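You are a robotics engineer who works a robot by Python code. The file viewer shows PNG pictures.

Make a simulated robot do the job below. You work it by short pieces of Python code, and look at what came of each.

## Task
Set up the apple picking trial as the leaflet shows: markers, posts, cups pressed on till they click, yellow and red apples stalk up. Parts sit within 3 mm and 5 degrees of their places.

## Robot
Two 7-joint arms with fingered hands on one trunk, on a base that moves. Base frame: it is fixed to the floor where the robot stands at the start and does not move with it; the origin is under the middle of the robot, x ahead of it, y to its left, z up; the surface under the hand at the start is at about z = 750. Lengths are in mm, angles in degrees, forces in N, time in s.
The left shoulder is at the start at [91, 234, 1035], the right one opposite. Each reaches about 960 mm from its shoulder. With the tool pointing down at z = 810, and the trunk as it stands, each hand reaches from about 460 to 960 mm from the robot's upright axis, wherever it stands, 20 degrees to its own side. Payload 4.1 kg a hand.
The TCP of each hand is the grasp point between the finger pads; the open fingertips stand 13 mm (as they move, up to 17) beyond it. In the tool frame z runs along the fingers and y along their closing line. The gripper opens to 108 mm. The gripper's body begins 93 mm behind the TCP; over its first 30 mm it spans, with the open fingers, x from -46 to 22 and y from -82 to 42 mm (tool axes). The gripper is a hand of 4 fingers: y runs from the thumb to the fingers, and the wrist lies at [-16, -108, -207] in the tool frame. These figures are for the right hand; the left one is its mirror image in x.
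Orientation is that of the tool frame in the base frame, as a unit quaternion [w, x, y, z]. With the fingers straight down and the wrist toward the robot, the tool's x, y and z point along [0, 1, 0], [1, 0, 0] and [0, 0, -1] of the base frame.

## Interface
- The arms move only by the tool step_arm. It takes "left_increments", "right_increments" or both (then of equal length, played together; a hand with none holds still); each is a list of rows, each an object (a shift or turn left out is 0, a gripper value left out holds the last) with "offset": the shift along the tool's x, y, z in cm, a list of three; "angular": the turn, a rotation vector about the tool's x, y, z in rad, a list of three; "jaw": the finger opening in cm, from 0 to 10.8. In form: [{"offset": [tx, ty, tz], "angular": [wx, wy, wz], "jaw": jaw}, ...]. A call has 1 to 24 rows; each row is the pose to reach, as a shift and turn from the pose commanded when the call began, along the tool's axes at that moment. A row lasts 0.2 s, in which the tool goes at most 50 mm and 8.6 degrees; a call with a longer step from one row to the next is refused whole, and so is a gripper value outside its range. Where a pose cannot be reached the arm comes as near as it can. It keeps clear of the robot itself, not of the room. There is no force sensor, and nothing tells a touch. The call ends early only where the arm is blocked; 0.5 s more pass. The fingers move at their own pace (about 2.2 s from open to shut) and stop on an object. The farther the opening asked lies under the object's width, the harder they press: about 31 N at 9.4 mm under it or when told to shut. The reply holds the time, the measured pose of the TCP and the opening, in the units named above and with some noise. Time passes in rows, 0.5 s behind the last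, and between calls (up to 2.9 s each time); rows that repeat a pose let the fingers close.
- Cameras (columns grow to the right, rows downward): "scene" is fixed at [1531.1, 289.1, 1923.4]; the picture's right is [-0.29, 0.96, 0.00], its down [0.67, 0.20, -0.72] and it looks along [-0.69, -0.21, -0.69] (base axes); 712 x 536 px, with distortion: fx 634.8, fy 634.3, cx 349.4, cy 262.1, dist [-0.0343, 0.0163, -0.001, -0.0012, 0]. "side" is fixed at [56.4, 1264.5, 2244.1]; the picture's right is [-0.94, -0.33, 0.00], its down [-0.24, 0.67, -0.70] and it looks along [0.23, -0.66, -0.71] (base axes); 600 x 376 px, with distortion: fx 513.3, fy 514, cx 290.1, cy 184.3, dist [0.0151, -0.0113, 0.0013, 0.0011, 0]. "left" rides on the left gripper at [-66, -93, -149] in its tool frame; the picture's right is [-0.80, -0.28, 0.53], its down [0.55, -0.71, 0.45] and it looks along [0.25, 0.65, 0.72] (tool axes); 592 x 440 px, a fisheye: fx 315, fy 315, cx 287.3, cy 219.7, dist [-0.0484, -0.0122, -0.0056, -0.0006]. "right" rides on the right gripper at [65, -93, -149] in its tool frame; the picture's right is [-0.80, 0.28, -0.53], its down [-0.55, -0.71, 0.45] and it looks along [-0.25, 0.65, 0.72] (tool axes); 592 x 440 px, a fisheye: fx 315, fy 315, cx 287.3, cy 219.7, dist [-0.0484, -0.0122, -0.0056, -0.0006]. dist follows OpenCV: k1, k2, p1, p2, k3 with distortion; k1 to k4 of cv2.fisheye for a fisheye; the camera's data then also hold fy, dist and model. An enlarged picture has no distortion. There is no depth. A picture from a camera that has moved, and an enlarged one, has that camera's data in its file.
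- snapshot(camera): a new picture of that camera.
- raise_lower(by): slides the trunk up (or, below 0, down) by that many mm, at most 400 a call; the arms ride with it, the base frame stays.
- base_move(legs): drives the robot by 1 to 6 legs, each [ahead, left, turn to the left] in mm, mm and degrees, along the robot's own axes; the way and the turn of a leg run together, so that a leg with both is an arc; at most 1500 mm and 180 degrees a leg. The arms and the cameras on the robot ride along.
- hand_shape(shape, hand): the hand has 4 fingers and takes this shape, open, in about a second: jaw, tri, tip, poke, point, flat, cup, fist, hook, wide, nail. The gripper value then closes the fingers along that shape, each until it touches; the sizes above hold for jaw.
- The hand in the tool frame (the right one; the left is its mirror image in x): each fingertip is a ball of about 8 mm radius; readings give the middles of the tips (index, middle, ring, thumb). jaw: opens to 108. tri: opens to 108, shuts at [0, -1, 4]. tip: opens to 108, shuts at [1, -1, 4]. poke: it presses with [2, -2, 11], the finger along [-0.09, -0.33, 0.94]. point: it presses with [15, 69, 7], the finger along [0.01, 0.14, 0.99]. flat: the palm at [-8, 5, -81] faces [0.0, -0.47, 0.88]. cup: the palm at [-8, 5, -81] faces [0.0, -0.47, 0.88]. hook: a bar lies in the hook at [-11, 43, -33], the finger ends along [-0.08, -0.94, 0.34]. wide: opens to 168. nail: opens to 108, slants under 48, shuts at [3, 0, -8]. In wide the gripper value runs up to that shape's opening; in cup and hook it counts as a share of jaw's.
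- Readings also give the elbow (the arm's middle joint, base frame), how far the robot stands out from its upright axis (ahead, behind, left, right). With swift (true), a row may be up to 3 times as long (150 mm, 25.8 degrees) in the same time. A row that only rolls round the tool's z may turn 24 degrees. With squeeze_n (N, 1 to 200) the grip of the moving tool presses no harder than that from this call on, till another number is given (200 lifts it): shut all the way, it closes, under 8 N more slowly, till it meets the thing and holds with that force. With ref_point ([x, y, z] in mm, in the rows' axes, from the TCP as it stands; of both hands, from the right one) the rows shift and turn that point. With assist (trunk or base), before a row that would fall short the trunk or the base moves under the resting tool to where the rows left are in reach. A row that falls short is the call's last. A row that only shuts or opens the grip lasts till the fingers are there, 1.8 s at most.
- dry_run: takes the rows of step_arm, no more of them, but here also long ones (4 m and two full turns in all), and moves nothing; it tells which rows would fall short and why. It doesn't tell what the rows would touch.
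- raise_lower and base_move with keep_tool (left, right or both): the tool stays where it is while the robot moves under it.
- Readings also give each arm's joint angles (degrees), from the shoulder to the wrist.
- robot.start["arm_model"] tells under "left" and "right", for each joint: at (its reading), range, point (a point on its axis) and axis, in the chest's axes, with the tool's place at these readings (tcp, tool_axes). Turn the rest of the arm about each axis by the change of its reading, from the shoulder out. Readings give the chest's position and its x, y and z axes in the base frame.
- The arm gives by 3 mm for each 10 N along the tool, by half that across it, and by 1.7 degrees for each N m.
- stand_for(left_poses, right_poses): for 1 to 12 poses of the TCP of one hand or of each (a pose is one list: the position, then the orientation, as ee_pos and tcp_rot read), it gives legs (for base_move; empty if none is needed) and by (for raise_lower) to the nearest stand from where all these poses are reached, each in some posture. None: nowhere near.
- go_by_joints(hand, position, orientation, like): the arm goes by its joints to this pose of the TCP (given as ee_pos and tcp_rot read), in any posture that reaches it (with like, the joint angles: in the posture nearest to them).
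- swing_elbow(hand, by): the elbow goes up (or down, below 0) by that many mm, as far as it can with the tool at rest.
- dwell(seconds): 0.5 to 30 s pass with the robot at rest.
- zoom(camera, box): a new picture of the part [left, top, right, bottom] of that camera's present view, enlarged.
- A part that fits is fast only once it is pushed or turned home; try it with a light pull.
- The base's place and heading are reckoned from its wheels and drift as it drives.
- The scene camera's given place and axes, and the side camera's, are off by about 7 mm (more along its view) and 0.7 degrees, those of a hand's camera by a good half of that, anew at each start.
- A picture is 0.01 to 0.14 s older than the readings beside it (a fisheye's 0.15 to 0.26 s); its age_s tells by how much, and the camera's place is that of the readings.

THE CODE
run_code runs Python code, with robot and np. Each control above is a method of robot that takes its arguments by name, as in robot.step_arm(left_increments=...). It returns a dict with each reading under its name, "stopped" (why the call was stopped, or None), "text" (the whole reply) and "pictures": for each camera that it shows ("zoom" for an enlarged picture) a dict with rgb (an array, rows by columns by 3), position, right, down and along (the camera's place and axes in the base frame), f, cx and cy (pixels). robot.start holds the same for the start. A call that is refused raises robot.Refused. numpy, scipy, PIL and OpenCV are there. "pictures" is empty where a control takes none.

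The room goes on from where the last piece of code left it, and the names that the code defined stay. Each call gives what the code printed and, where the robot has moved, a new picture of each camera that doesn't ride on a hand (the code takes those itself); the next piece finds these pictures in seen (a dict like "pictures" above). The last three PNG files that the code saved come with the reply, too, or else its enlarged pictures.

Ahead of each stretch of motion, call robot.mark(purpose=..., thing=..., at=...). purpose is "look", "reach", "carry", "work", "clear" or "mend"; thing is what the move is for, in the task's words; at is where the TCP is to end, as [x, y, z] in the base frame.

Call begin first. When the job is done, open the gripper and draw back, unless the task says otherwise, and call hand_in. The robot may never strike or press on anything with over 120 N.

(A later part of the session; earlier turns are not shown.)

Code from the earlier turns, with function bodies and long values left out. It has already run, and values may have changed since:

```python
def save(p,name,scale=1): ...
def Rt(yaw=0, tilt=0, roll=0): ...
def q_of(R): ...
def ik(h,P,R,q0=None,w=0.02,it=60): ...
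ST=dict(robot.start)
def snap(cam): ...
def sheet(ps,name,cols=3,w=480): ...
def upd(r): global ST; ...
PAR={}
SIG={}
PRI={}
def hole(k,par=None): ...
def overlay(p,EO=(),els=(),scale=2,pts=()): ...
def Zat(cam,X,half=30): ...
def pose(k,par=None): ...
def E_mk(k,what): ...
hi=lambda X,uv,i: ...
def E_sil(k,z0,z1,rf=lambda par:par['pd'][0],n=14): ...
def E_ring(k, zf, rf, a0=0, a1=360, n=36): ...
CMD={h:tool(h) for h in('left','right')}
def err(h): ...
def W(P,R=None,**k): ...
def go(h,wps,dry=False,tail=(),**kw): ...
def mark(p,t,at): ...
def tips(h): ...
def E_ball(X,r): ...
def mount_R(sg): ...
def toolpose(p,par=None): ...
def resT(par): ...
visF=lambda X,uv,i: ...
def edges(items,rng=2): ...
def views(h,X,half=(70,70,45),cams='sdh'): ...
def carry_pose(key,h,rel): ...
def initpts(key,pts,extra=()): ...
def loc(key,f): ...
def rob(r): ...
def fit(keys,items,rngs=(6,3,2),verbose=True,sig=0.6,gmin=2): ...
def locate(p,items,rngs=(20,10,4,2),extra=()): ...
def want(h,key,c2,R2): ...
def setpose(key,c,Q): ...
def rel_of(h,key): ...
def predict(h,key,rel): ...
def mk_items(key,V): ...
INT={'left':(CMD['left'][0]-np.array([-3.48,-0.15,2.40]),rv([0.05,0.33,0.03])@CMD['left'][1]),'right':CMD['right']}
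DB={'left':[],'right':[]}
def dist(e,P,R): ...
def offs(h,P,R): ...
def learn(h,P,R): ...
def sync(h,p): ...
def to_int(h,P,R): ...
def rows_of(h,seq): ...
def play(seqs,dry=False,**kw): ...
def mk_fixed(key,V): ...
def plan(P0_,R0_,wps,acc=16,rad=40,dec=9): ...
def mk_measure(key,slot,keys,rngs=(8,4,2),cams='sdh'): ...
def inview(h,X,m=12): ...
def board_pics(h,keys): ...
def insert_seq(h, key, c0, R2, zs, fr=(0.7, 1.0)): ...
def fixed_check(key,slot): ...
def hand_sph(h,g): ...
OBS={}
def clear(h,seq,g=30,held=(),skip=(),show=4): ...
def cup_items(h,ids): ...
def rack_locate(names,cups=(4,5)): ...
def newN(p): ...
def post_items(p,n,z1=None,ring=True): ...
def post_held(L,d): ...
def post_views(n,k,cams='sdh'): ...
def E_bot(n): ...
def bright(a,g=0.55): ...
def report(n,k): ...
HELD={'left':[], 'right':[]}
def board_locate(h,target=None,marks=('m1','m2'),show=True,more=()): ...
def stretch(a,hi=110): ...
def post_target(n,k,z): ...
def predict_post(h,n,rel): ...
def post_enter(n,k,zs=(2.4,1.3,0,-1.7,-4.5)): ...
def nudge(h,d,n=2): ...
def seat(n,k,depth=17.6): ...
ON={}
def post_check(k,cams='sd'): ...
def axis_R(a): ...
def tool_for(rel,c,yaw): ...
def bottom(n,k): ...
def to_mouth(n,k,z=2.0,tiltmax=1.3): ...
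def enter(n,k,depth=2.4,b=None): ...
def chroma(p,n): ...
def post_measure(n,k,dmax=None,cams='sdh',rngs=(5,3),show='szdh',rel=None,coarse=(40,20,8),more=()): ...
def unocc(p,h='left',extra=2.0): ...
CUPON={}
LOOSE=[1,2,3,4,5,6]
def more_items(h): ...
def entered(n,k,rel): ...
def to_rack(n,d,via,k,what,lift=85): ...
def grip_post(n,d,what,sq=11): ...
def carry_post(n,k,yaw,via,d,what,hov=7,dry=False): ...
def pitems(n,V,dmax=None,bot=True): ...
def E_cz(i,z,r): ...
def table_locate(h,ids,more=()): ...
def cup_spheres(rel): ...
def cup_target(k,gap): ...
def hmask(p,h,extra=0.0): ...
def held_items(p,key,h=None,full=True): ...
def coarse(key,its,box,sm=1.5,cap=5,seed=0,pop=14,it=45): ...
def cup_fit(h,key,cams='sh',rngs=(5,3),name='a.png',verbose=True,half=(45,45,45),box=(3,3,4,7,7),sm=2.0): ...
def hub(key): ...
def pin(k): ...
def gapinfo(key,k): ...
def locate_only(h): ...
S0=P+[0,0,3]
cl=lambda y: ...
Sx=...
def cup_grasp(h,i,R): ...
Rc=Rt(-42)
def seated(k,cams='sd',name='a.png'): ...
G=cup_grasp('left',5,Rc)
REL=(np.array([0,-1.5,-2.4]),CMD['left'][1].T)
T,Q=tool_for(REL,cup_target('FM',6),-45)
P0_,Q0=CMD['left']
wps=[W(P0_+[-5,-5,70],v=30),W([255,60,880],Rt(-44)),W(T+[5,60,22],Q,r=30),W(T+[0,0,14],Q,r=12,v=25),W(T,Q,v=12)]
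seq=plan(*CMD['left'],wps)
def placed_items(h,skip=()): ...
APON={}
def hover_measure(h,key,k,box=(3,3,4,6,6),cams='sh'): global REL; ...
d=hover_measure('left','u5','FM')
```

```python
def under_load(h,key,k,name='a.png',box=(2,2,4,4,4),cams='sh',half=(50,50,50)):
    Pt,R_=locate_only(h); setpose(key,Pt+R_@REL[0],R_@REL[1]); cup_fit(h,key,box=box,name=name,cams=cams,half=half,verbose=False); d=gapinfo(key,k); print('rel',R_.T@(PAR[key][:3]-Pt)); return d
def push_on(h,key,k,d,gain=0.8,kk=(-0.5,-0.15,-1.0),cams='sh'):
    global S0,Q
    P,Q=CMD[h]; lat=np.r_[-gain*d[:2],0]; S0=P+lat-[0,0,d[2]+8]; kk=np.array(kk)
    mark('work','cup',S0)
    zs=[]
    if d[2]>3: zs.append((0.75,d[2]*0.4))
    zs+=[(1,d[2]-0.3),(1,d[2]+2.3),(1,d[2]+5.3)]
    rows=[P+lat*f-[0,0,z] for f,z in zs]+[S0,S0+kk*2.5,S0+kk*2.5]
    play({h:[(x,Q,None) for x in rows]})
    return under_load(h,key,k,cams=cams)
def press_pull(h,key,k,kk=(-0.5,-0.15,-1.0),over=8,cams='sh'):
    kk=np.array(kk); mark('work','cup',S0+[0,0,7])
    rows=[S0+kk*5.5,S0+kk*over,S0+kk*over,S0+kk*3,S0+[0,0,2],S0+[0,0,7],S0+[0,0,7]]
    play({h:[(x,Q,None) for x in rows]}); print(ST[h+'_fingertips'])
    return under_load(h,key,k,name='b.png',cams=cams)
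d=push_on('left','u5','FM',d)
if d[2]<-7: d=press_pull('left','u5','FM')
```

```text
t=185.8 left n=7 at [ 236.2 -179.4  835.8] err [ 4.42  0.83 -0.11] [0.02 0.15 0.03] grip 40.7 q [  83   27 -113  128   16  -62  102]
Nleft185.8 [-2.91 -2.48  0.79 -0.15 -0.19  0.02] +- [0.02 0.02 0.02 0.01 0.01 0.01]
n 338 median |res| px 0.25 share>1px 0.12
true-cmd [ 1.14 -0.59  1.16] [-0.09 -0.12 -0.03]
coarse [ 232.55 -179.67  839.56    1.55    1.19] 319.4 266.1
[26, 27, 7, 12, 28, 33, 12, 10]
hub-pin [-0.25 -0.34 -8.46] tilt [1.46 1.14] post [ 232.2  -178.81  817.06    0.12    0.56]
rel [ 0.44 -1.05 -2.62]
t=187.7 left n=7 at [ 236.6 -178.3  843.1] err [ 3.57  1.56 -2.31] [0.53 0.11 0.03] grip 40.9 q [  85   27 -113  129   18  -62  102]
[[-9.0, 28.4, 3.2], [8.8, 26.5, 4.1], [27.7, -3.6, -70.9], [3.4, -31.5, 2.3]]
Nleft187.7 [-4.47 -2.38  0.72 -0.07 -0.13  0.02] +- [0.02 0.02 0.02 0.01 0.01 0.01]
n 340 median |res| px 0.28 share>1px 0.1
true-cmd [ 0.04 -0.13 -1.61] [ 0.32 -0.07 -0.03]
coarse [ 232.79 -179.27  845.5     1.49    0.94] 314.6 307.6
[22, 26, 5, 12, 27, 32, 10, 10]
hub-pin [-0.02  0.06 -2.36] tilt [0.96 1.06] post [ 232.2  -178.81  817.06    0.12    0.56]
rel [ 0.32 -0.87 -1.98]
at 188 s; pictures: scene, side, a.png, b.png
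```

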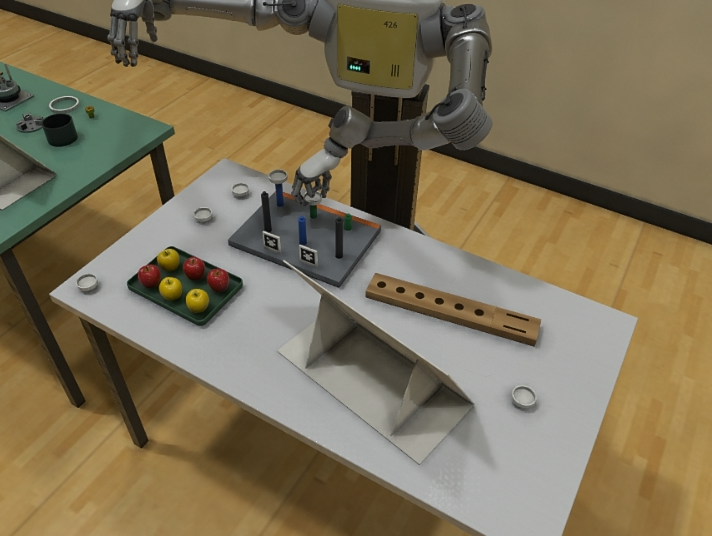

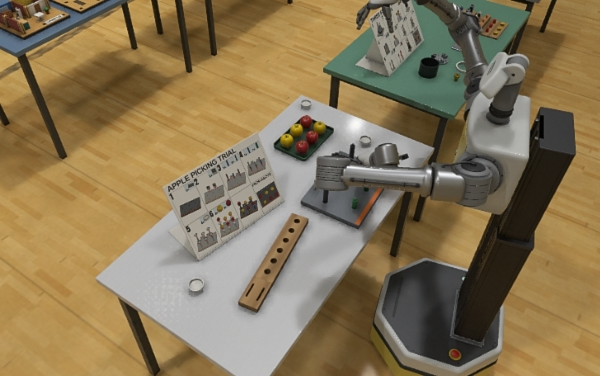

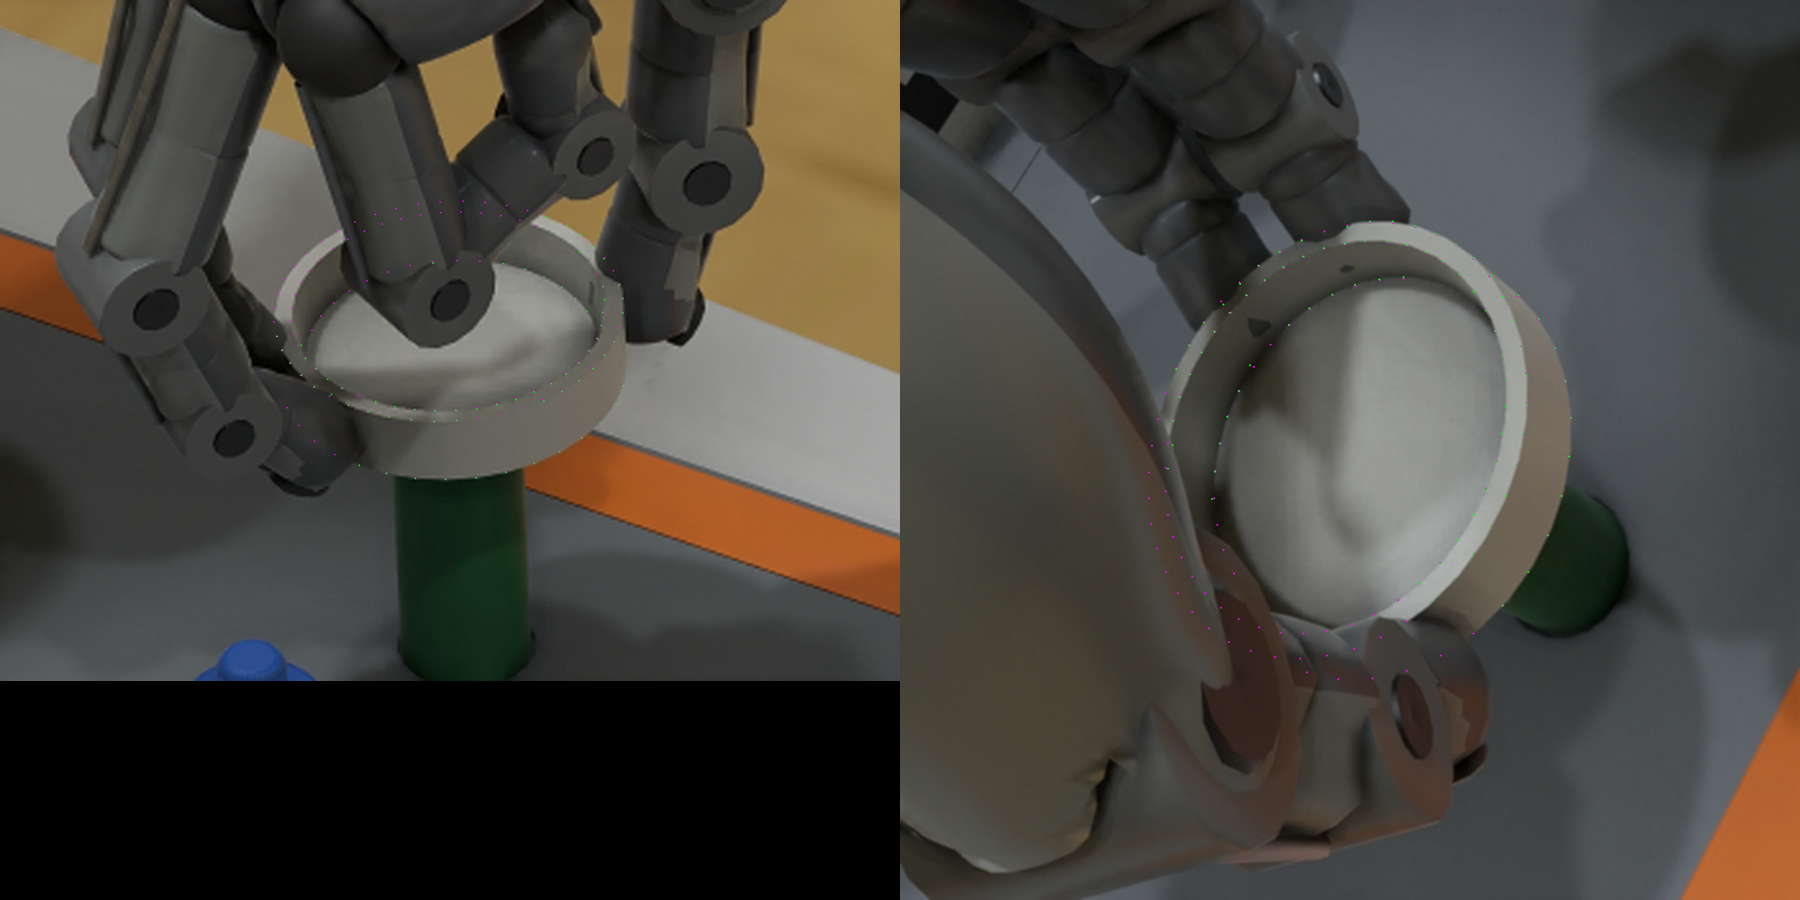

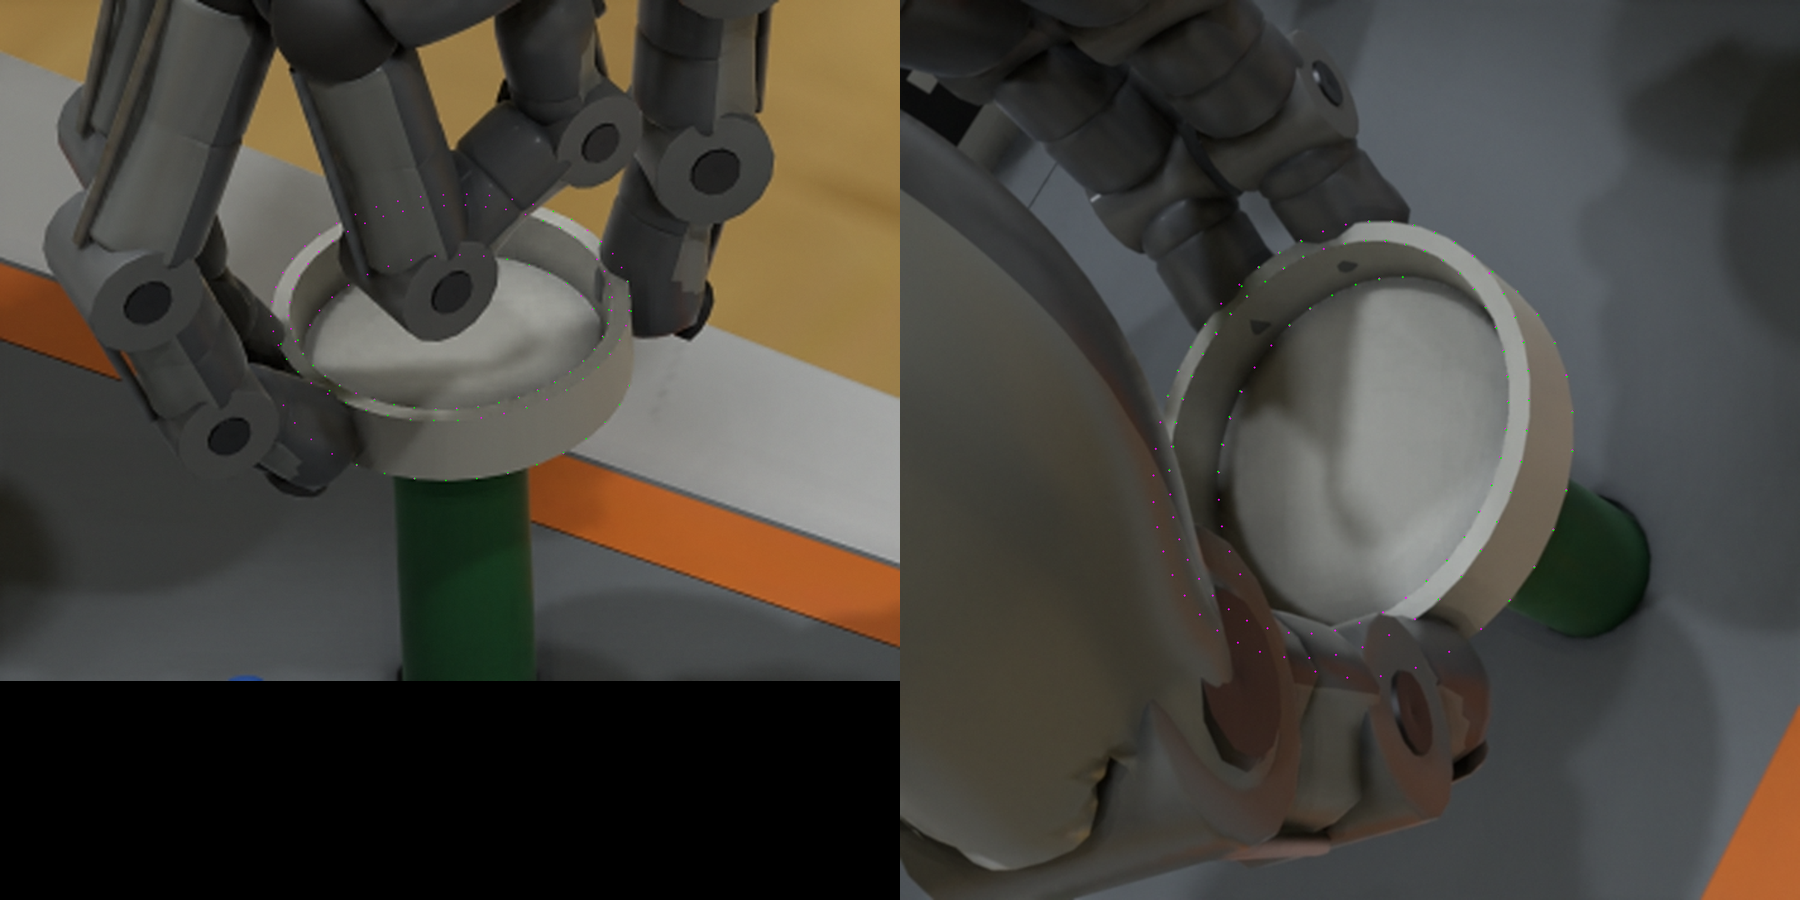

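```python
def chk(h,P,R,dz,dx=0,dy=0,q0=None):
    C=np.array(ST['chest position'])+[dx,dy,dz]; A=np.array(ST['chest axes']).T
    best=None
    for q in ([q0] if q0 is not None else [ST[h+'_joint angles'],[60,40,-30,90,60,-70,60],[60,70,-100,100,15,-10,65]]):
        r=ik(h,A.T@(np.array(P)-C),A.T@R,q)
        if best is None or (r[1]<2,r[2])>(best[1]<2,best[2]): best=r
    return best
def tab(h,name,P,yaws,dzs,dx=0,dy=0):
    for dz in dzs:
        print(h[0],name,'dz',dz,' '.join('%4d:%s'%(y,('%3d'%r[2] if r[1]<2 else '  x')) for y in yaws for r in [chk(h,P,Rt(y),dz,dx,dy)]))
tab('left','c6',[669,446,770],[0,15,30,45],[-100,-130,-160])
tab('right','c3',[637,-648,770],[-50,-35,-20,-5],[-100,-130,-160,-190])
tab('left','FL',[254,-71,840],[-60,-45,-30,-15],[-150,-60,0,60])
tab('left','BL',[367,-63,920],[-60,-45,-30,-15],[-150,-60,0,60])
for n,P in(('BL',[367,-63,920]),('BM',[346,-171,880]),('BR',[325,-279,920]),('c1',[170,-427,770]),('c2',[308,-483,770])):
    tab('right',n,P,[0,15,30,45,60,75],[-150,0,60,110])
```

```text
l c6 dz -100    0:  x   15: 27   30: 31   45: 23
l c6 dz -130    0:  x   15: 34   30: 37   45: 31
l c6 dz -160    0: 18   15: 38   30: 41   45: 36
r c3 dz -100  -50: 42  -35: 47  -20: 47   -5: 38
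r c3 dz -130  -50: 46  -35: 50  -20: 50   -5: 42
r c3 dz -160  -50: 49  -35: 53  -20: 53   -5: 45
r c3 dz -190  -50: 50  -35: 55  -20: 54   -5: 47
l FL dz -150  -60:  x  -45:  x  -30:  x  -15:  x
l FL dz -60  -60:  4  -45:  2  -30:  1  -15:  0
l FL dz 0  -60:  9  -45:  7  -30:  7  -15:  8
l FL dz 60  -60: 16  -45: 15  -30: 15  -15: 17
l BL dz -150  -60: 16  -45: 13  -30: 10  -15: 10
l BL dz -60  -60: 17  -45: 14  -30: 12  -15: 11
l BL dz 0  -60: 19  -45: 17  -30: 15  -15: 15
l BL dz 60  -60: 23  -45: 21  -30: 20  -15: 20
r BL dz -150    0: 15   15: 14   30: 14   45: 16   60: 19   75: 23
r BL dz 0    0: 19   15: 18   30: 19   45: 20   60: 22   75: 26
r BL dz 60    0: 24   15: 24   30: 24   45: 24   60: 26   75: 29
r BL dz 110    0: 24   15: 29   30: 29   45: 29   60: 31   75: 34
r BM dz -150    0:  2   15:  2   30:  3   45:  6   60:  9   75: 14
r BM dz 0    0: 11   15: 11   30: 11   45: 13   60: 15   75: 19
r BM dz 60    0: 18   15: 17   30: 17   45: 19   60: 21   75: 24
r BM dz 110    0: 25   15: 24   30: 23   45: 24   60: 26   75: 29
r BR dz -150    0:  x   15:  x   30:  x   45:  2   60: 20   75: 31
r BR dz 0    0:  0   15:  1   30:  3   45:  5   60:  9   75: 31
r BR dz 60    0:  6   15:  6   30:  8   45: 10   60: 13   75: 17
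r BR dz 110    0: 12   15: 12   30: 14   45: 16   60: 18   75: 21
r c1 dz -150    0:  x   15:  x   30:  x   45:  x   60:  x   75: 17
r c1 dz 0    0:  5   15:  9   30: 12   45: 16   60: 21   75: 29
r c1 dz 60    0: 15   15: 18   30: 21   45: 24   60: 27   75: 35
r c1 dz 110    0: 23   15: 26   30: 29   45: 32   60: 35   75: 42
r c2 dz -150    0:  6   15:  8   30: 11   45: 34   60: 39   75: 44
r c2 dz 0    0: 21   15: 24   30: 27   45: 34   60: 48   75: 55
r c2 dz 60    0: 30   15: 33   30: 36   45: 42   60: 54   75: 61
r c2 dz 110    0: 38   15: 41   30: 44   45: 50   60: 58   75: 63
at 188 s; pictures: none, as the robot has not moved
```

```python
def set_release(h,k,key,jaw=7.0,dz=1.0):
    Sx=S0-[0,0,dz]; mark('work','cup',Sx)
    play({h:[(S0+[0,0,3],Q,None),(Sx,Q,None),(Sx,Q,None)]})
    mark('clear','cup',Sx+[0,0,40]); play({h:[(Sx,Q,jaw)]}); HELD[h]=[]
    CUPON[k]=key; OBS[k]=[(*hole(k)[:2],26,PAR[ON[k]][2]+23.5)]; return Sx
Sx=set_release('left','FM','u5')
APP0={'y1':(517,-481),'r1':(525,-402),'r2':(546,-325),'r3':(584,-498),'y2':(607,-425),'y3':(624,-343)}
for n,v in APP0.items(): OBS[n]=[(*v,32,830)]
DZ=130
RL=Rt(22); GL=cup_grasp('left',6,RL); RR=Rt(-25); GR=cup_grasp('right',3,RR)
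print(robot.stand_for(left_poses=[list(map(float,np.r_[GL,q_of(RL)]))],right_poses=[list(map(float,np.r_[GR,q_of(RR)]))])['text'])
sl=plan(*CMD['left'],[W(Sx+[0,0,50],v=30,r=20),W([262,40,940],Rt(-30)),W([450,300,950],Rt(0)),W(GL+[0,0,DZ+26],RL)])
sr=plan(*CMD['right'],[W([520,-610,1040],Rt(-15),v=25,jaw=7.2),W(GR+[0,0,DZ+30],RR,v=25,jaw=7.2)])
clear('left',sl,70,show=6); clear('right',sr,108,show=4); play({'left':sl,'right':sr},dry=True)
```

```text
t=188.8 left n=3 at [ 236.7 -178.7  836.2] err [ 3.67  1.16 -1.21] [0.53 0.11 0.03] grip 41.0 q [  84   27 -113  128   17  -62  102]
t=190.3 left n=1 at [ 235.8 -178.   835.5] err [ 2.77  1.86 -1.91] [0.53 0.11 0.03] grip 69.1 q [  84   27 -114  128   17  -62  102]
legs: [[225.0, 0.0, 0.0]]
by: 0.0
23 rows, clearance [('FM', (6.8, 15)), ('FR', (42.6, 2)), ('BM', (48.0, 12)), ('BL', (51.2, 6)), ('BR', (53.9, 7)), ('FL', (74.9, 15))]
22 rows, clearance [('r3', (124.7, 15)), ('y1', (147.9, 15)), ('c3', (148.1, 15)), ('y2', (183.6, 15))]
23 rows; ['every row is in reach']
at 190 s; pictures: scene, side
```

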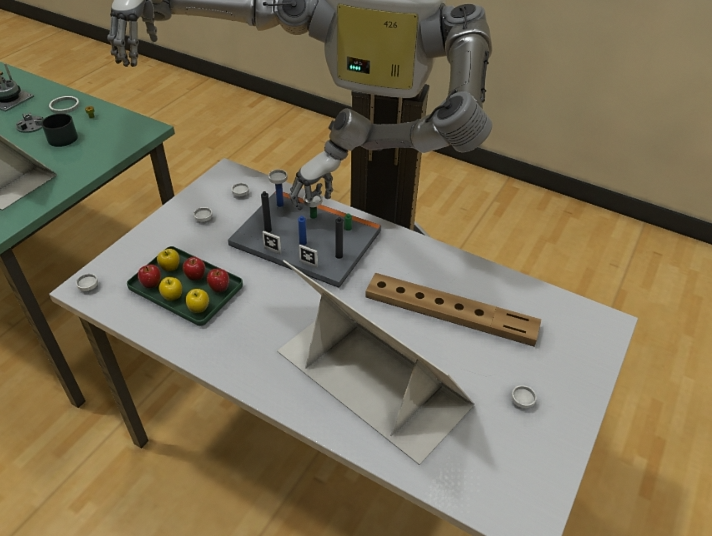

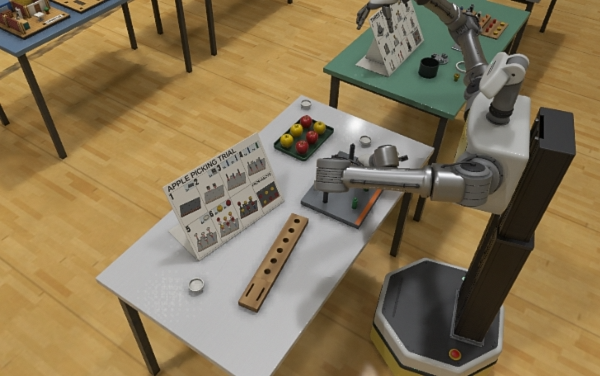

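```python
r=play({'left':sl+[(GL+[0,0,DZ-8],RL,None)],'right':sr+[sr[-1]]*(len(sl)-len(sr))+[(GR+[0,0,DZ-8],RR,None)]},dry=True)
assert 'every row is in reach' in r['text']
def trunk(by):
    z0=ST['chest position'][2]; r=upd(robot.raise_lower(by=by)); d=np.array([0,0,float(by)])
    for h in('left','right'):
        CMD[h]=(CMD[h][0]+d,CMD[h][1]); INT[h]=(INT[h][0]+d,INT[h][1]); DB[h]=[(e[0]+d,)+tuple(e[1:]) for e in DB[h]]
        print(h,np.array(ST[h+'_ee_pos']),err(h))
    print('t',r['clock'],'chest dz',ST['chest position'][2]-z0,ST['trunk travel left (down, up)'])
mark('reach','cups',GR)
upd(robot.hand_shape(shape='tri',hand='right'))
mark('reach','cups',GL)
play({'left':sl,'right':sr})
print(ST['right_fingertips'])
seated('FM')
sheet([snap('left'),snap('right')],'b.png',2,900)
```

```text
24 rows; ['every row is in reach']
t=197.0 left n=23 at [674.  445.6 925.8] err [ 3.43 -0.25 -0.5 ] [0.13 0.19 0.02] grip 69.5 q [  83   51 -112   45   98  -34   41]
t=197.0 right n=23 at [ 639.4 -644.7  932.2] err [0.75 3.14 1.9 ] [-0.22  0.13 -0.  ] grip 73.2 q [ 54  49 -33  53  42 -64  34]
[[8.8, 43.6, 4.7], [-9.6, 43.9, 4.3], [-26.7, -7.6, -60.0], [-5.4, -43.9, 3.2]]
coarse [ 232.16 -178.74  839.13    1.18    0.87] 557.0 430.2
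FM cup-hole [-0.22  0.07 64.15] tilt [1.   0.73] [48, 48, 14, 16, 48, 48, 15, 16]
at 197 s; pictures: scene, side, a.png, b.png
```

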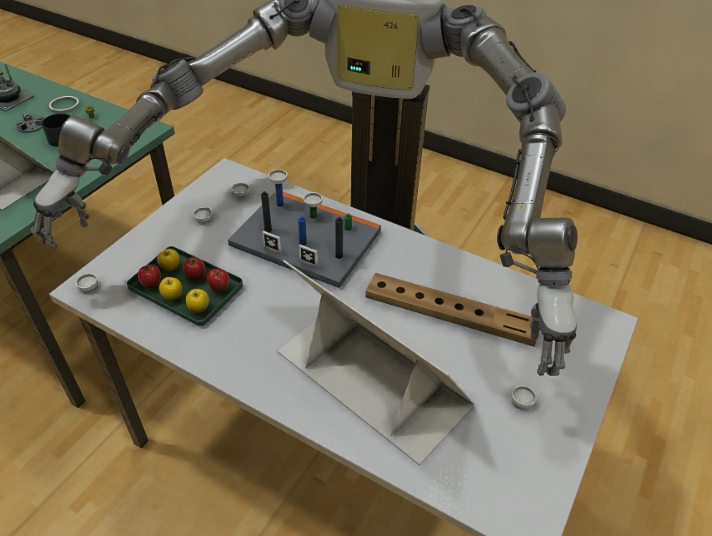

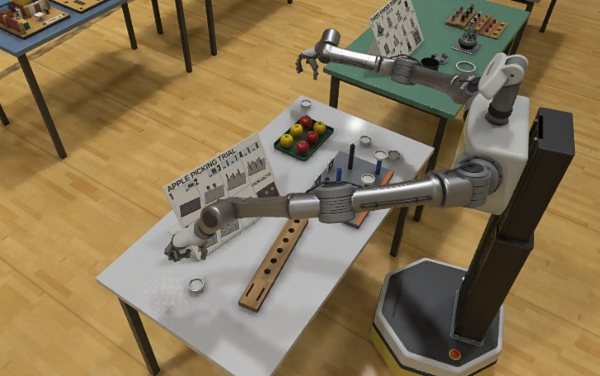

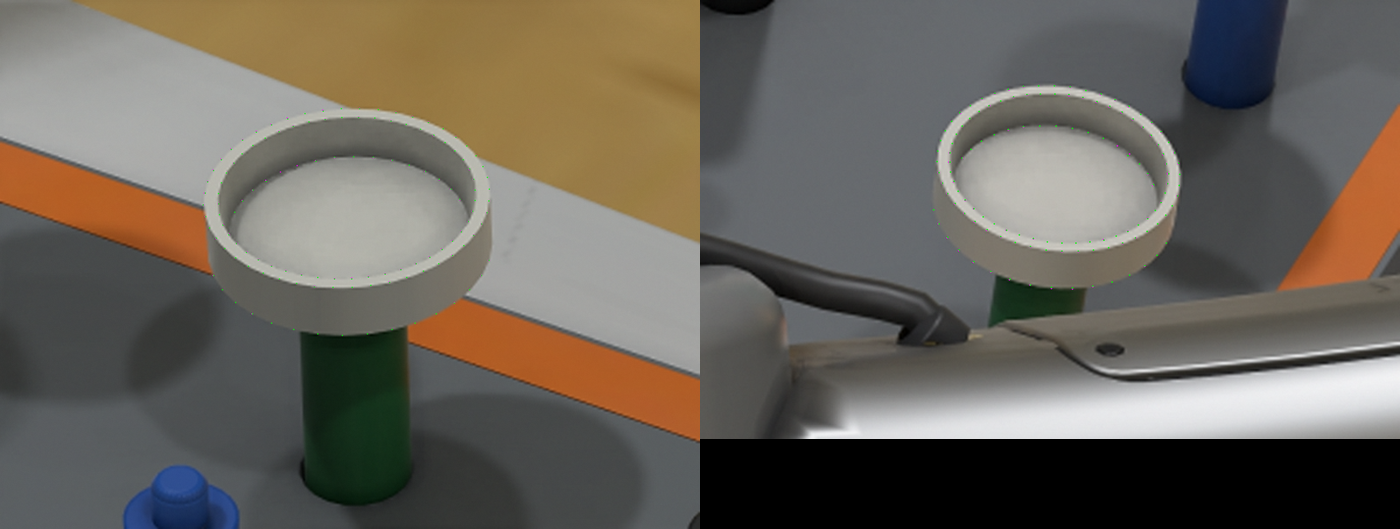

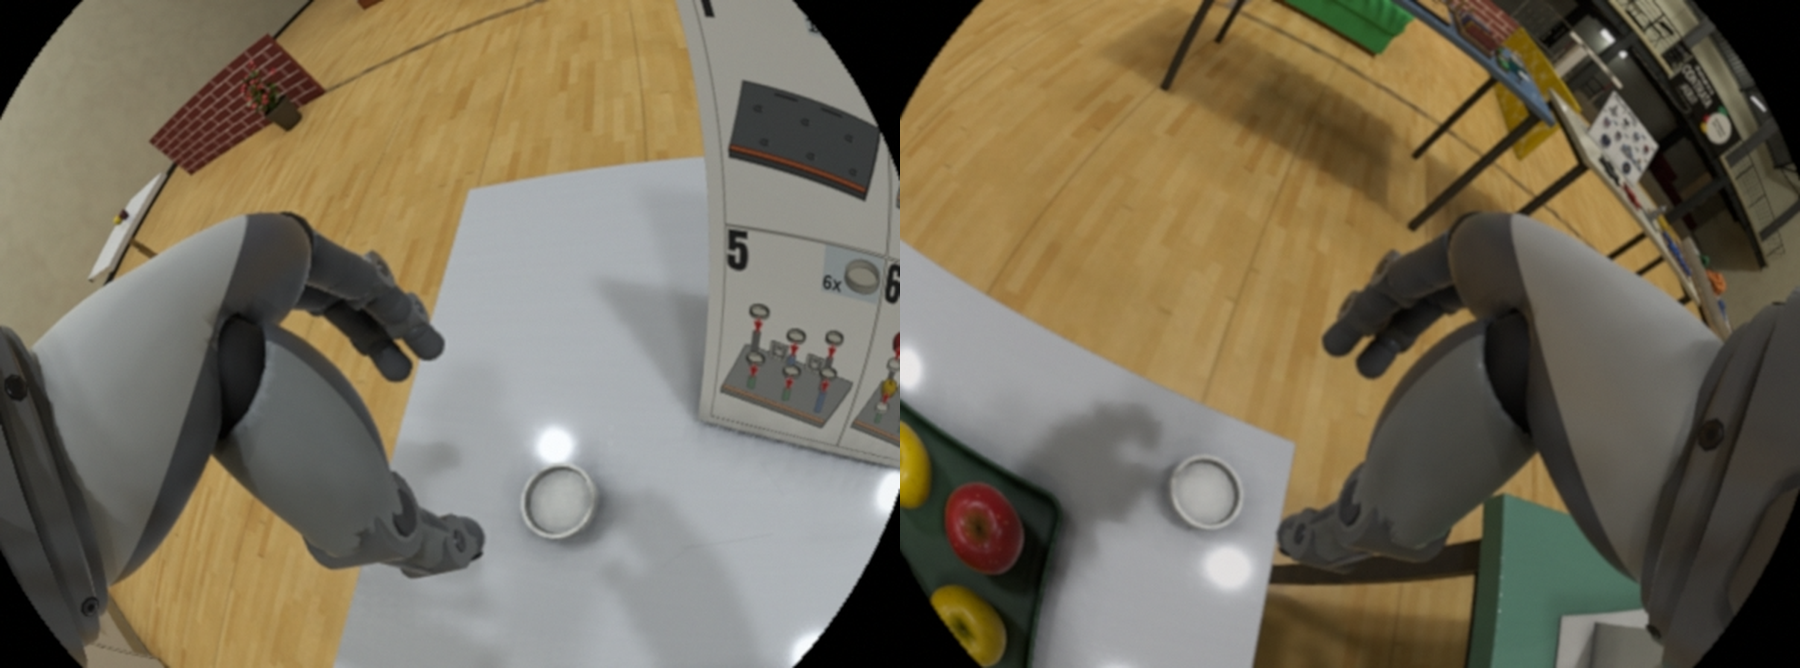

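```python
print(ST['left_elbow'],ST['right_elbow'])
mark('reach','cups',GL+[0,0,26])
trunk(-DZ)
table_locate('left',[6]); import shutil; shutil.copy('b.png','a.png')
table_locate('right',[3])
```

```text
[241.3, 345.9, 1228.7] [196.4, -551.5, 1102.2]
left [672.4 445.  797.1] (array([ 1.83, -0.85,  0.8 ]), array([0.06, 0.1 , 0.02]))
right [ 640.  -645.2  802.6] (array([1.35, 2.64, 2.3 ]), array([-0.22,  0.13, -0.  ]))
t 199.1 chest dz -127.0 [-583.0, 357.0]
Nleft199.1 [-0.03 -1.95  0.07  0.06 -0.03  0.  ] +- [0.08 0.09 0.2  0.12 0.12 0.15]
n 55 median |res| px 0.19 share>1px 0.02
true-cmd [ 2.16 -2.14  1.45] [0.03 0.04 0.11]
Nright199.1 [-0.83 -0.26  0.86 -0.01 -0.05 -0.  ] +- [0.09 0.1  0.24 0.13 0.13 0.15]
n 46 median |res| px 0.15 share>1px 0.02
true-cmd [-2.41  0.66  2.43] [-0.3   0.28  0.01]
at 199 s; pictures: scene, side, a.png, b.png
```

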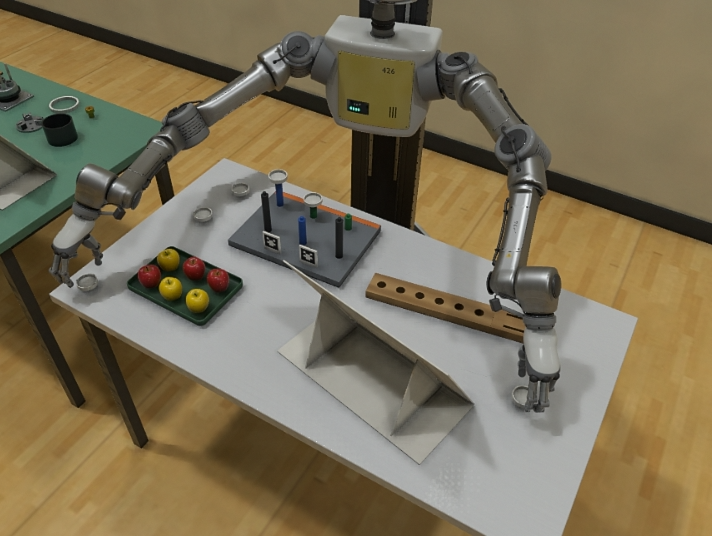

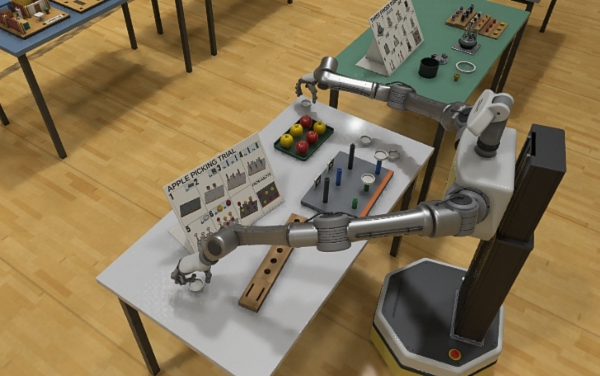

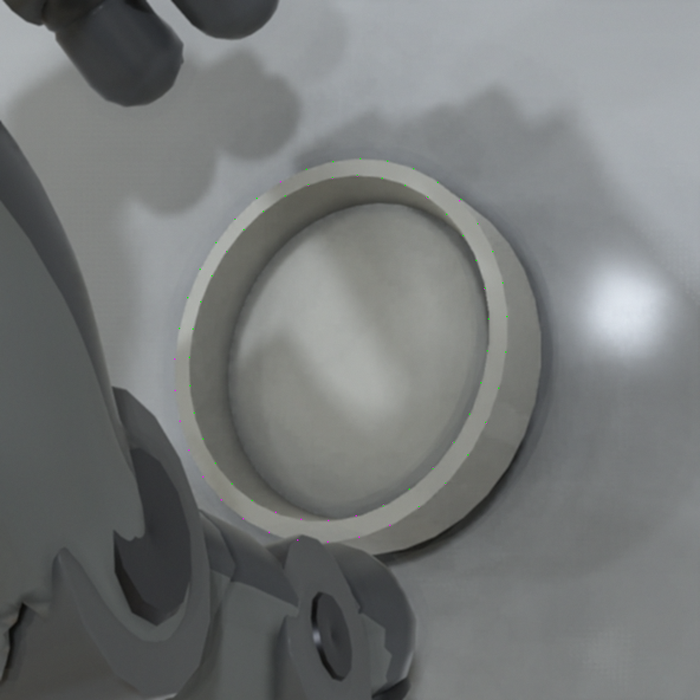

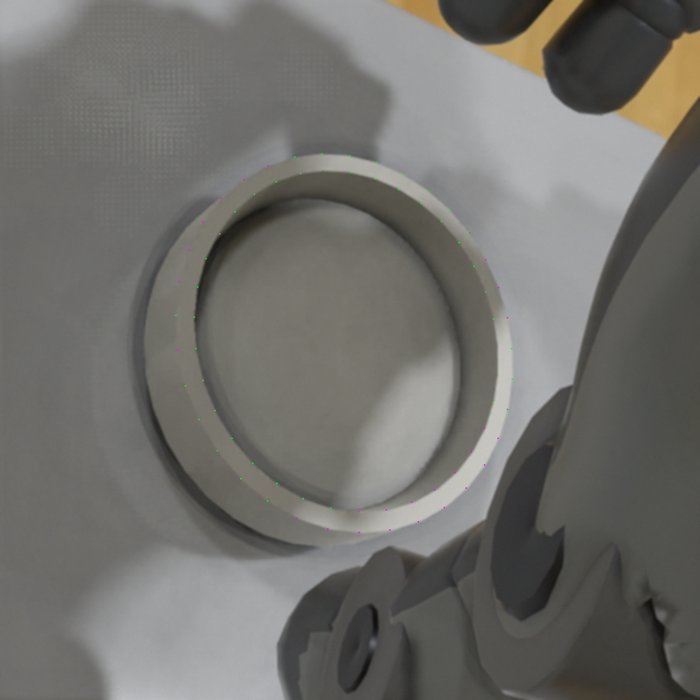

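```python
out=[]
for h in('right','left'):
    P,R=CMD[h]; tp=np.array(ST[h+'_fingertips'])[[0,1,3]]@R.T+P; print(tp)
    V=views(h,P-[0,0,5],(65,65,65))
    for k in V: out.append(overlay(V[k],els=[E_ball(x,8) for x in tp],scale=1))
sheet(out,'a.png',3,640)
```

```text
[[ 679.46 -657.65  797.87]
 [ 671.96 -674.45  798.4 ]
 [ 594.16 -633.55  799.67]]
[[715.69 451.13 793.42]
 [708.9  468.66 793.64]
 [630.74 432.81 794.57]]
at 199 s; pictures: a.png
```

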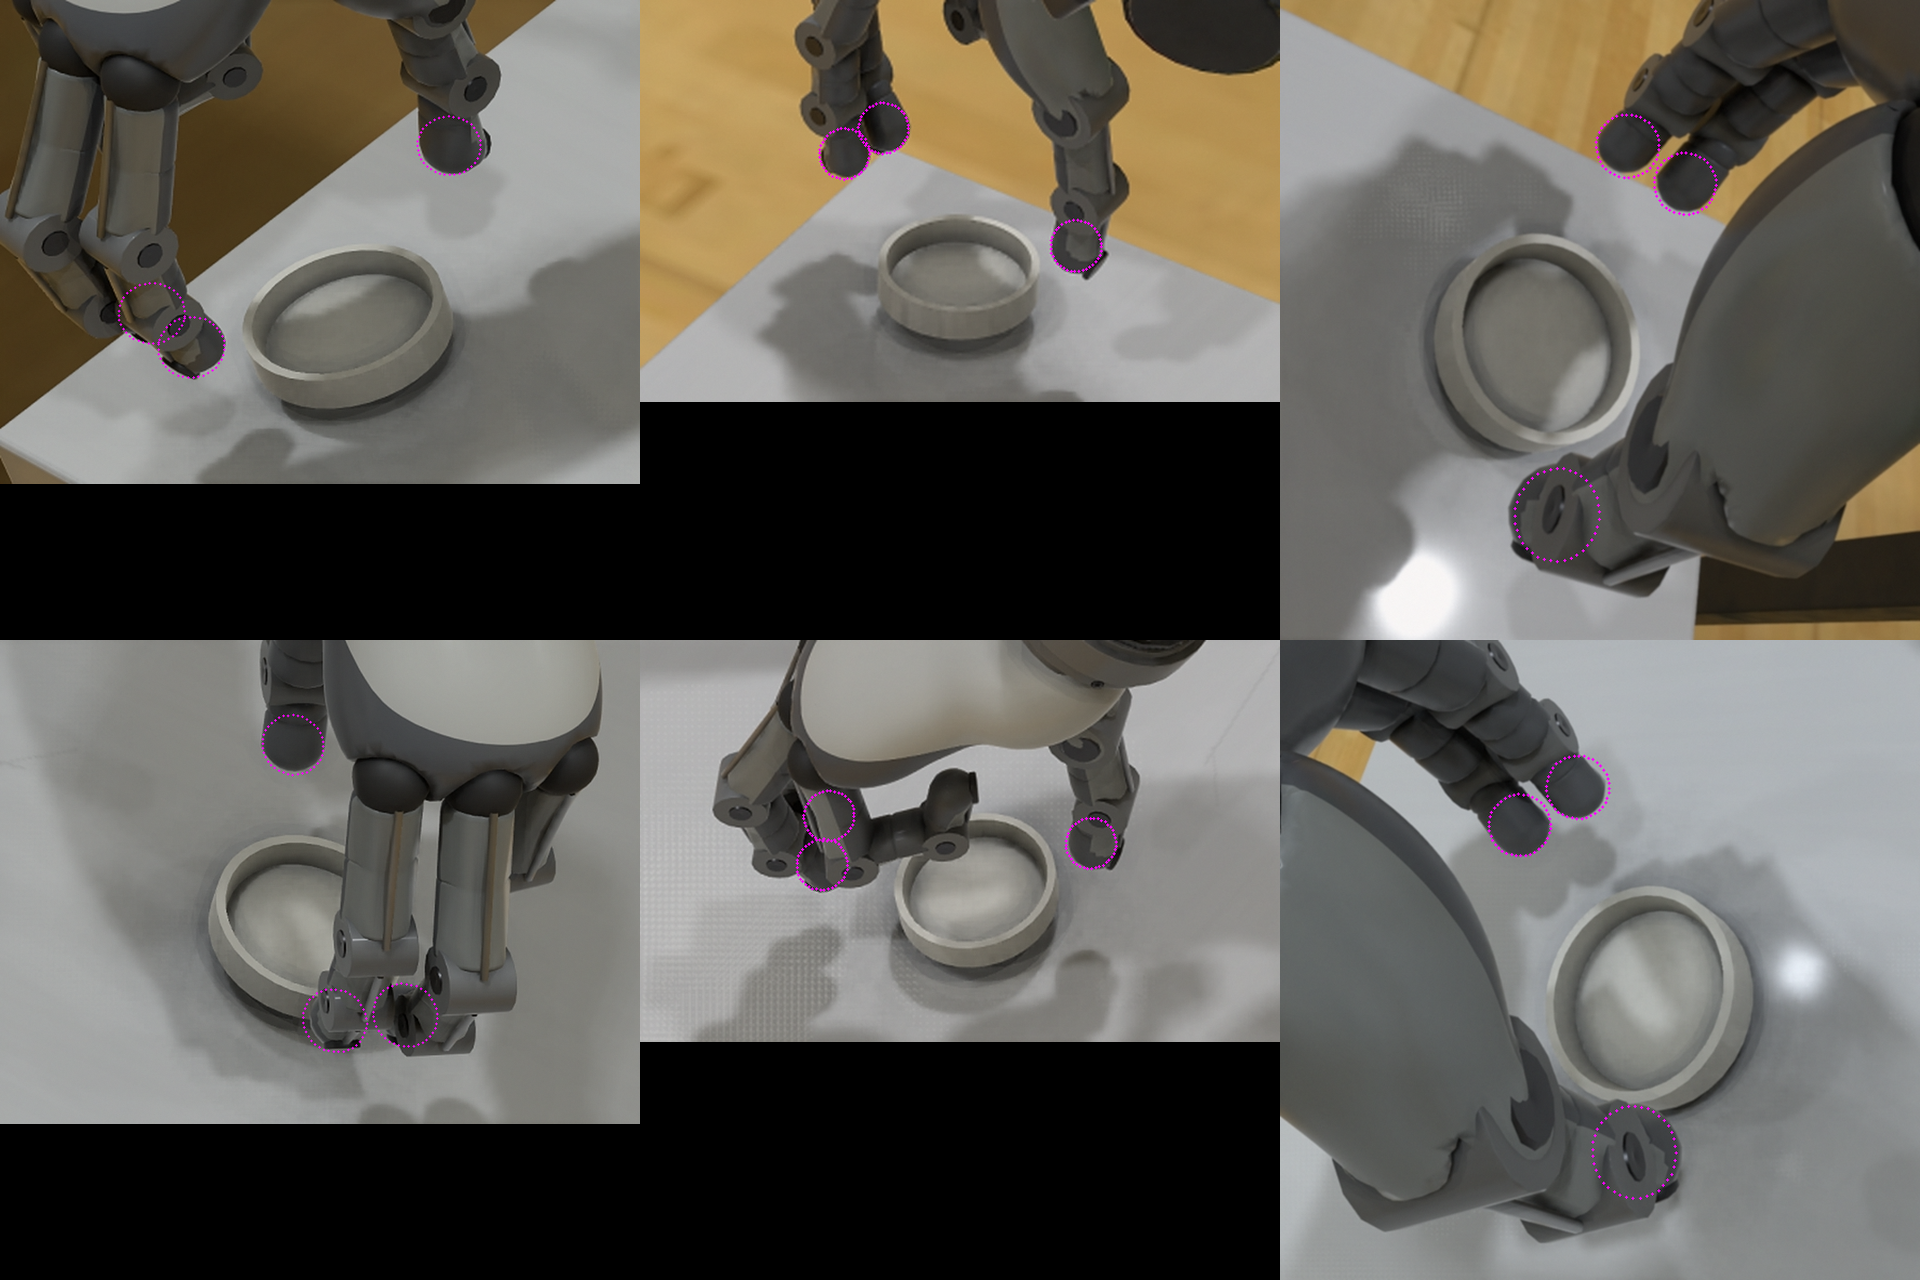

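```python
mark('reach','cups',GL)
sl=plan(*CMD['left'],[W(GL+[0,0,10],RL,v=18,r=6),W(GL,RL,v=18)]); sr=plan(*CMD['right'],[W(GR+[0,0,10],RR,v=18,r=6),W(GR,RR,v=18)])
n=max(len(sl),len(sr)); sl+=[sl[-1]]*(n-len(sl)); sr+=[sr[-1]]*(n-len(sr))
play({'left':sl+[(GL,RL,0)],'right':sr+[(GR,RR,0)]},squeeze_n=20)
print(ST['left_fingertips'],ST['right_fingertips'])
sheet([Zat('left',np.r_[PAR['c6'],768],50),Zat('right',np.r_[PAR['c3'],768],50),Zat('side',np.r_[PAR['c3'],768],50)],'a.png',3,600)
```

```text
t=202.2 left n=5 at [670.9 449.1 767.7] err [ 0.33  3.25 -2.6 ] [0.13 0.19 0.02] grip 41.0 q [  80   49 -112   42   99  -32   40]
t=202.2 right n=5 at [ 641.8 -646.7  768. ] err [ 3.15  1.14 -2.3 ] [-0.19 -0.12 -0.  ] grip 42.4 q [ 53  47 -34  50  42 -59  34]
[[-9.2, 28.7, 3.6], [10.3, 27.0, 4.3], [27.4, -6.8, -68.5], [3.3, -31.1, 2.9]] [[8.9, 28.0, 4.3], [-8.8, 27.4, 4.2], [-27.1, -6.7, -65.8], [-2.9, -32.4, 3.1]]
at 202 s; pictures: scene, side, a.png
```

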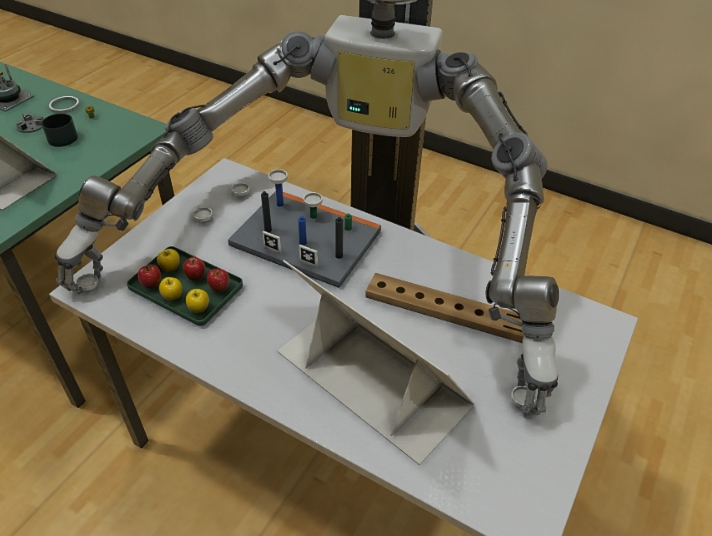

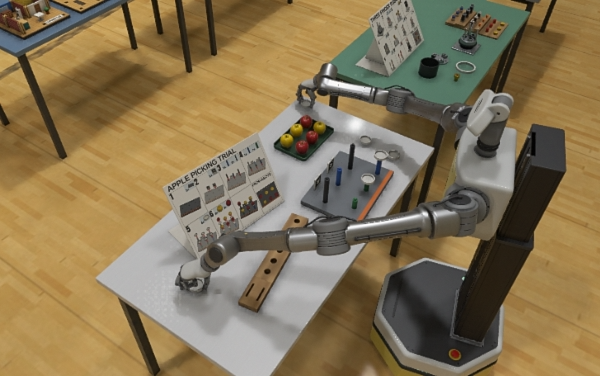

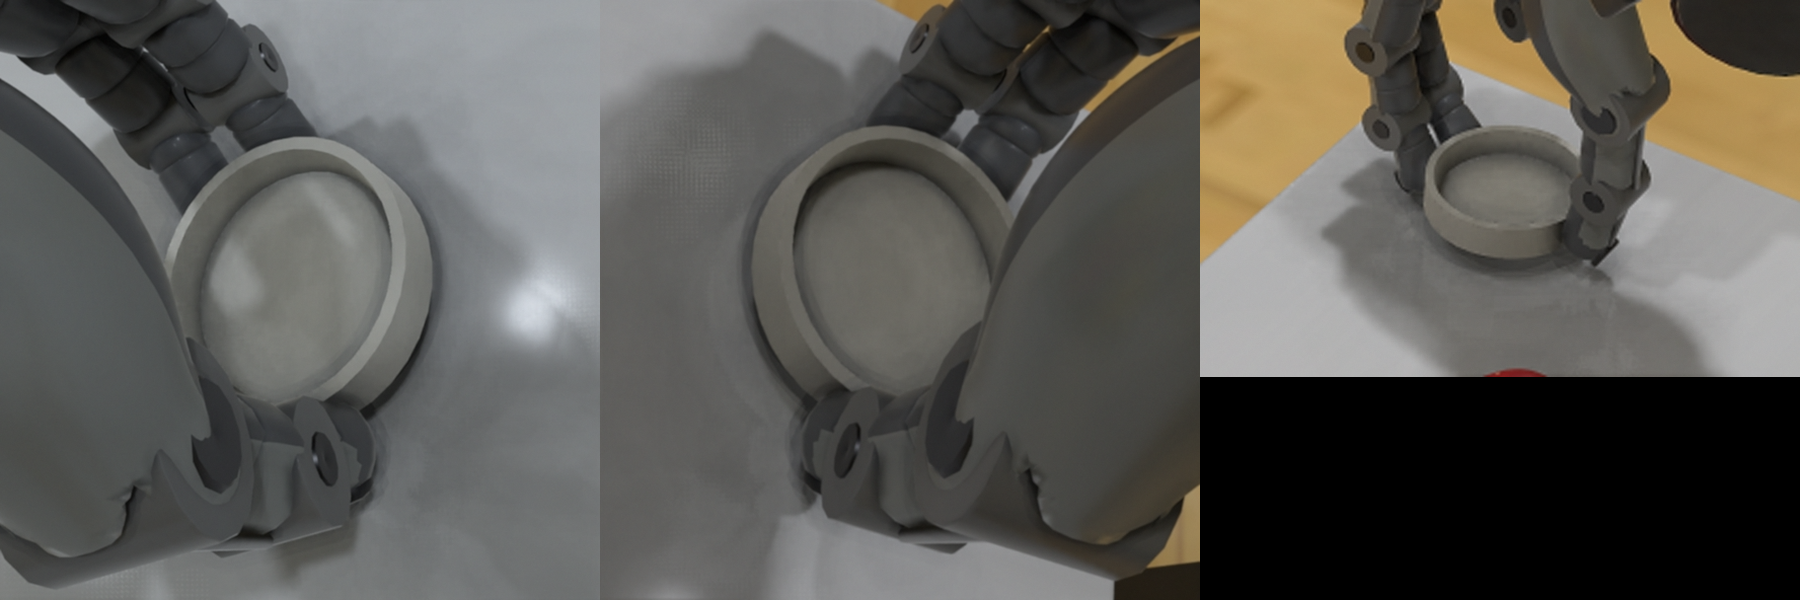

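```python
for n in ('y3','y2','r3'): tab('right',n,[*APP0[n],782],[-30,-15,0,15,30,45,60],[170,200,230])
for n,P in(('FR',[211,-287,905]),('FM',[232,-179,865]),('FL',[254,-71,865]),('BR',[325,-279,945]),('BRc',[325,-279,920]),('BM',[346,-171,905])): tab('right',n,P,[0,15,30,45,60,75,90],[170,200,230,260])
```

```text
r y3 dz 170  -30: 52  -15: 57    0: 61   15: 61   30: 55   45: 44   60:  x
r y3 dz 200  -30: 50  -15: 54    0: 57   15: 56   30: 48   45: 33   60:  x
r y3 dz 230  -30: 44  -15: 49    0: 50   15: 49   30: 40   45:  x   60:  x
r y2 dz 170  -30: 55  -15: 65    0: 65   15: 63   30: 55   45: 42   60:  x
r y2 dz 200  -30: 57  -15: 60    0: 60   15: 58   30: 49   45: 31   60:  x
r y2 dz 230  -30: 51  -15: 53    0: 54   15: 52   30: 40   45:  x   60:  x
r r3 dz 170  -30: 60  -15: 68    0: 67   15: 62   30: 54   45: 39   60:  x
r r3 dz 200  -30: 61  -15: 63    0: 62   15: 57   30: 48   45: 24   60:  x
r r3 dz 230  -30: 55  -15: 57    0: 56   15: 50   30: 39   45:  x   60:  x
r FR dz 170    0:  x   15:  x   30:  x   45:  x   60:  x   75:  x   90: 23
r FR dz 200    0:  x   15:  x   30:  x   45:  x   60:  1   75:  2   90: 25
r FR dz 230    0:  0   15:  x   30:  1   45:  3   60:  5   75:  6   90: 27
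r FR dz 260    0:  4   15:  4   30:  5   45:  7   60:  9   75: 10   90: 25
r FM dz 170    0:  9   15:  3   30:  1   45:  2   60:  4   75:  6   90:  8
r FM dz 200    0: 12   15:  7   30:  5   45:  6   60:  8   75:  9   90: 11
r FM dz 230    0: 15   15: 11   30: 10   45: 10   60: 11   75: 13   90: 15
r FM dz 260    0: 19   15: 16   30: 14   45: 14   60: 16   75: 17   90: 19
r FL dz 170    0: 12   15: 14   30: 11   45: 11   60: 12   75: 14   90: 16
r FL dz 200    0: 16   15: 18   30: 15   45: 15   60: 15   75: 17   90: 19
r FL dz 230    0: 20   15: 23   30: 20   45: 19   60: 19   75: 20   90: 23
r FL dz 260    0: 24   15: 27   30: 24   45: 23   60: 23   75: 24   90: 26
r BR dz 170    0:  1   15:  2   30:  4   45:  6   60:  9   75: 28   90: 39
r BR dz 200    0:  4   15:  5   30:  7   45:  9   60: 11   75: 17   90: 41
r BR dz 230    0:  8   15:  8   30: 10   45: 12   60: 14   75: 18   90: 43
r BR dz 260    0: 11   15: 11   30: 13   45: 15   60: 17   75: 20   90: 45
r BRc dz 170    0:  4   15:  4   30:  6   45:  8   60: 11   75: 18   90: 41
r BRc dz 200    0:  7   15:  7   30:  9   45: 11   60: 13   75: 17   90: 43
r BRc dz 230    0: 11   15: 11   30: 12   45: 14   60: 16   75: 20   90: 45
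r BRc dz 260    0: 15   15: 14   30: 16   45: 18   60: 20   75: 22   90: 48
r BM dz 170    0: 12   15: 12   30: 12   45: 14   60: 16   75: 20   90: 28
r BM dz 200    0: 16   15: 15   30: 15   45: 17   60: 19   75: 22   90: 26
r BM dz 230    0: 20   15: 19   30: 19   45: 20   60: 22   75: 25   90: 29
r BM dz 260    0: 25   15: 23   30: 23   45: 24   60: 25   75: 28   90: 32
at 202 s; pictures: none, as the robot has not moved
```

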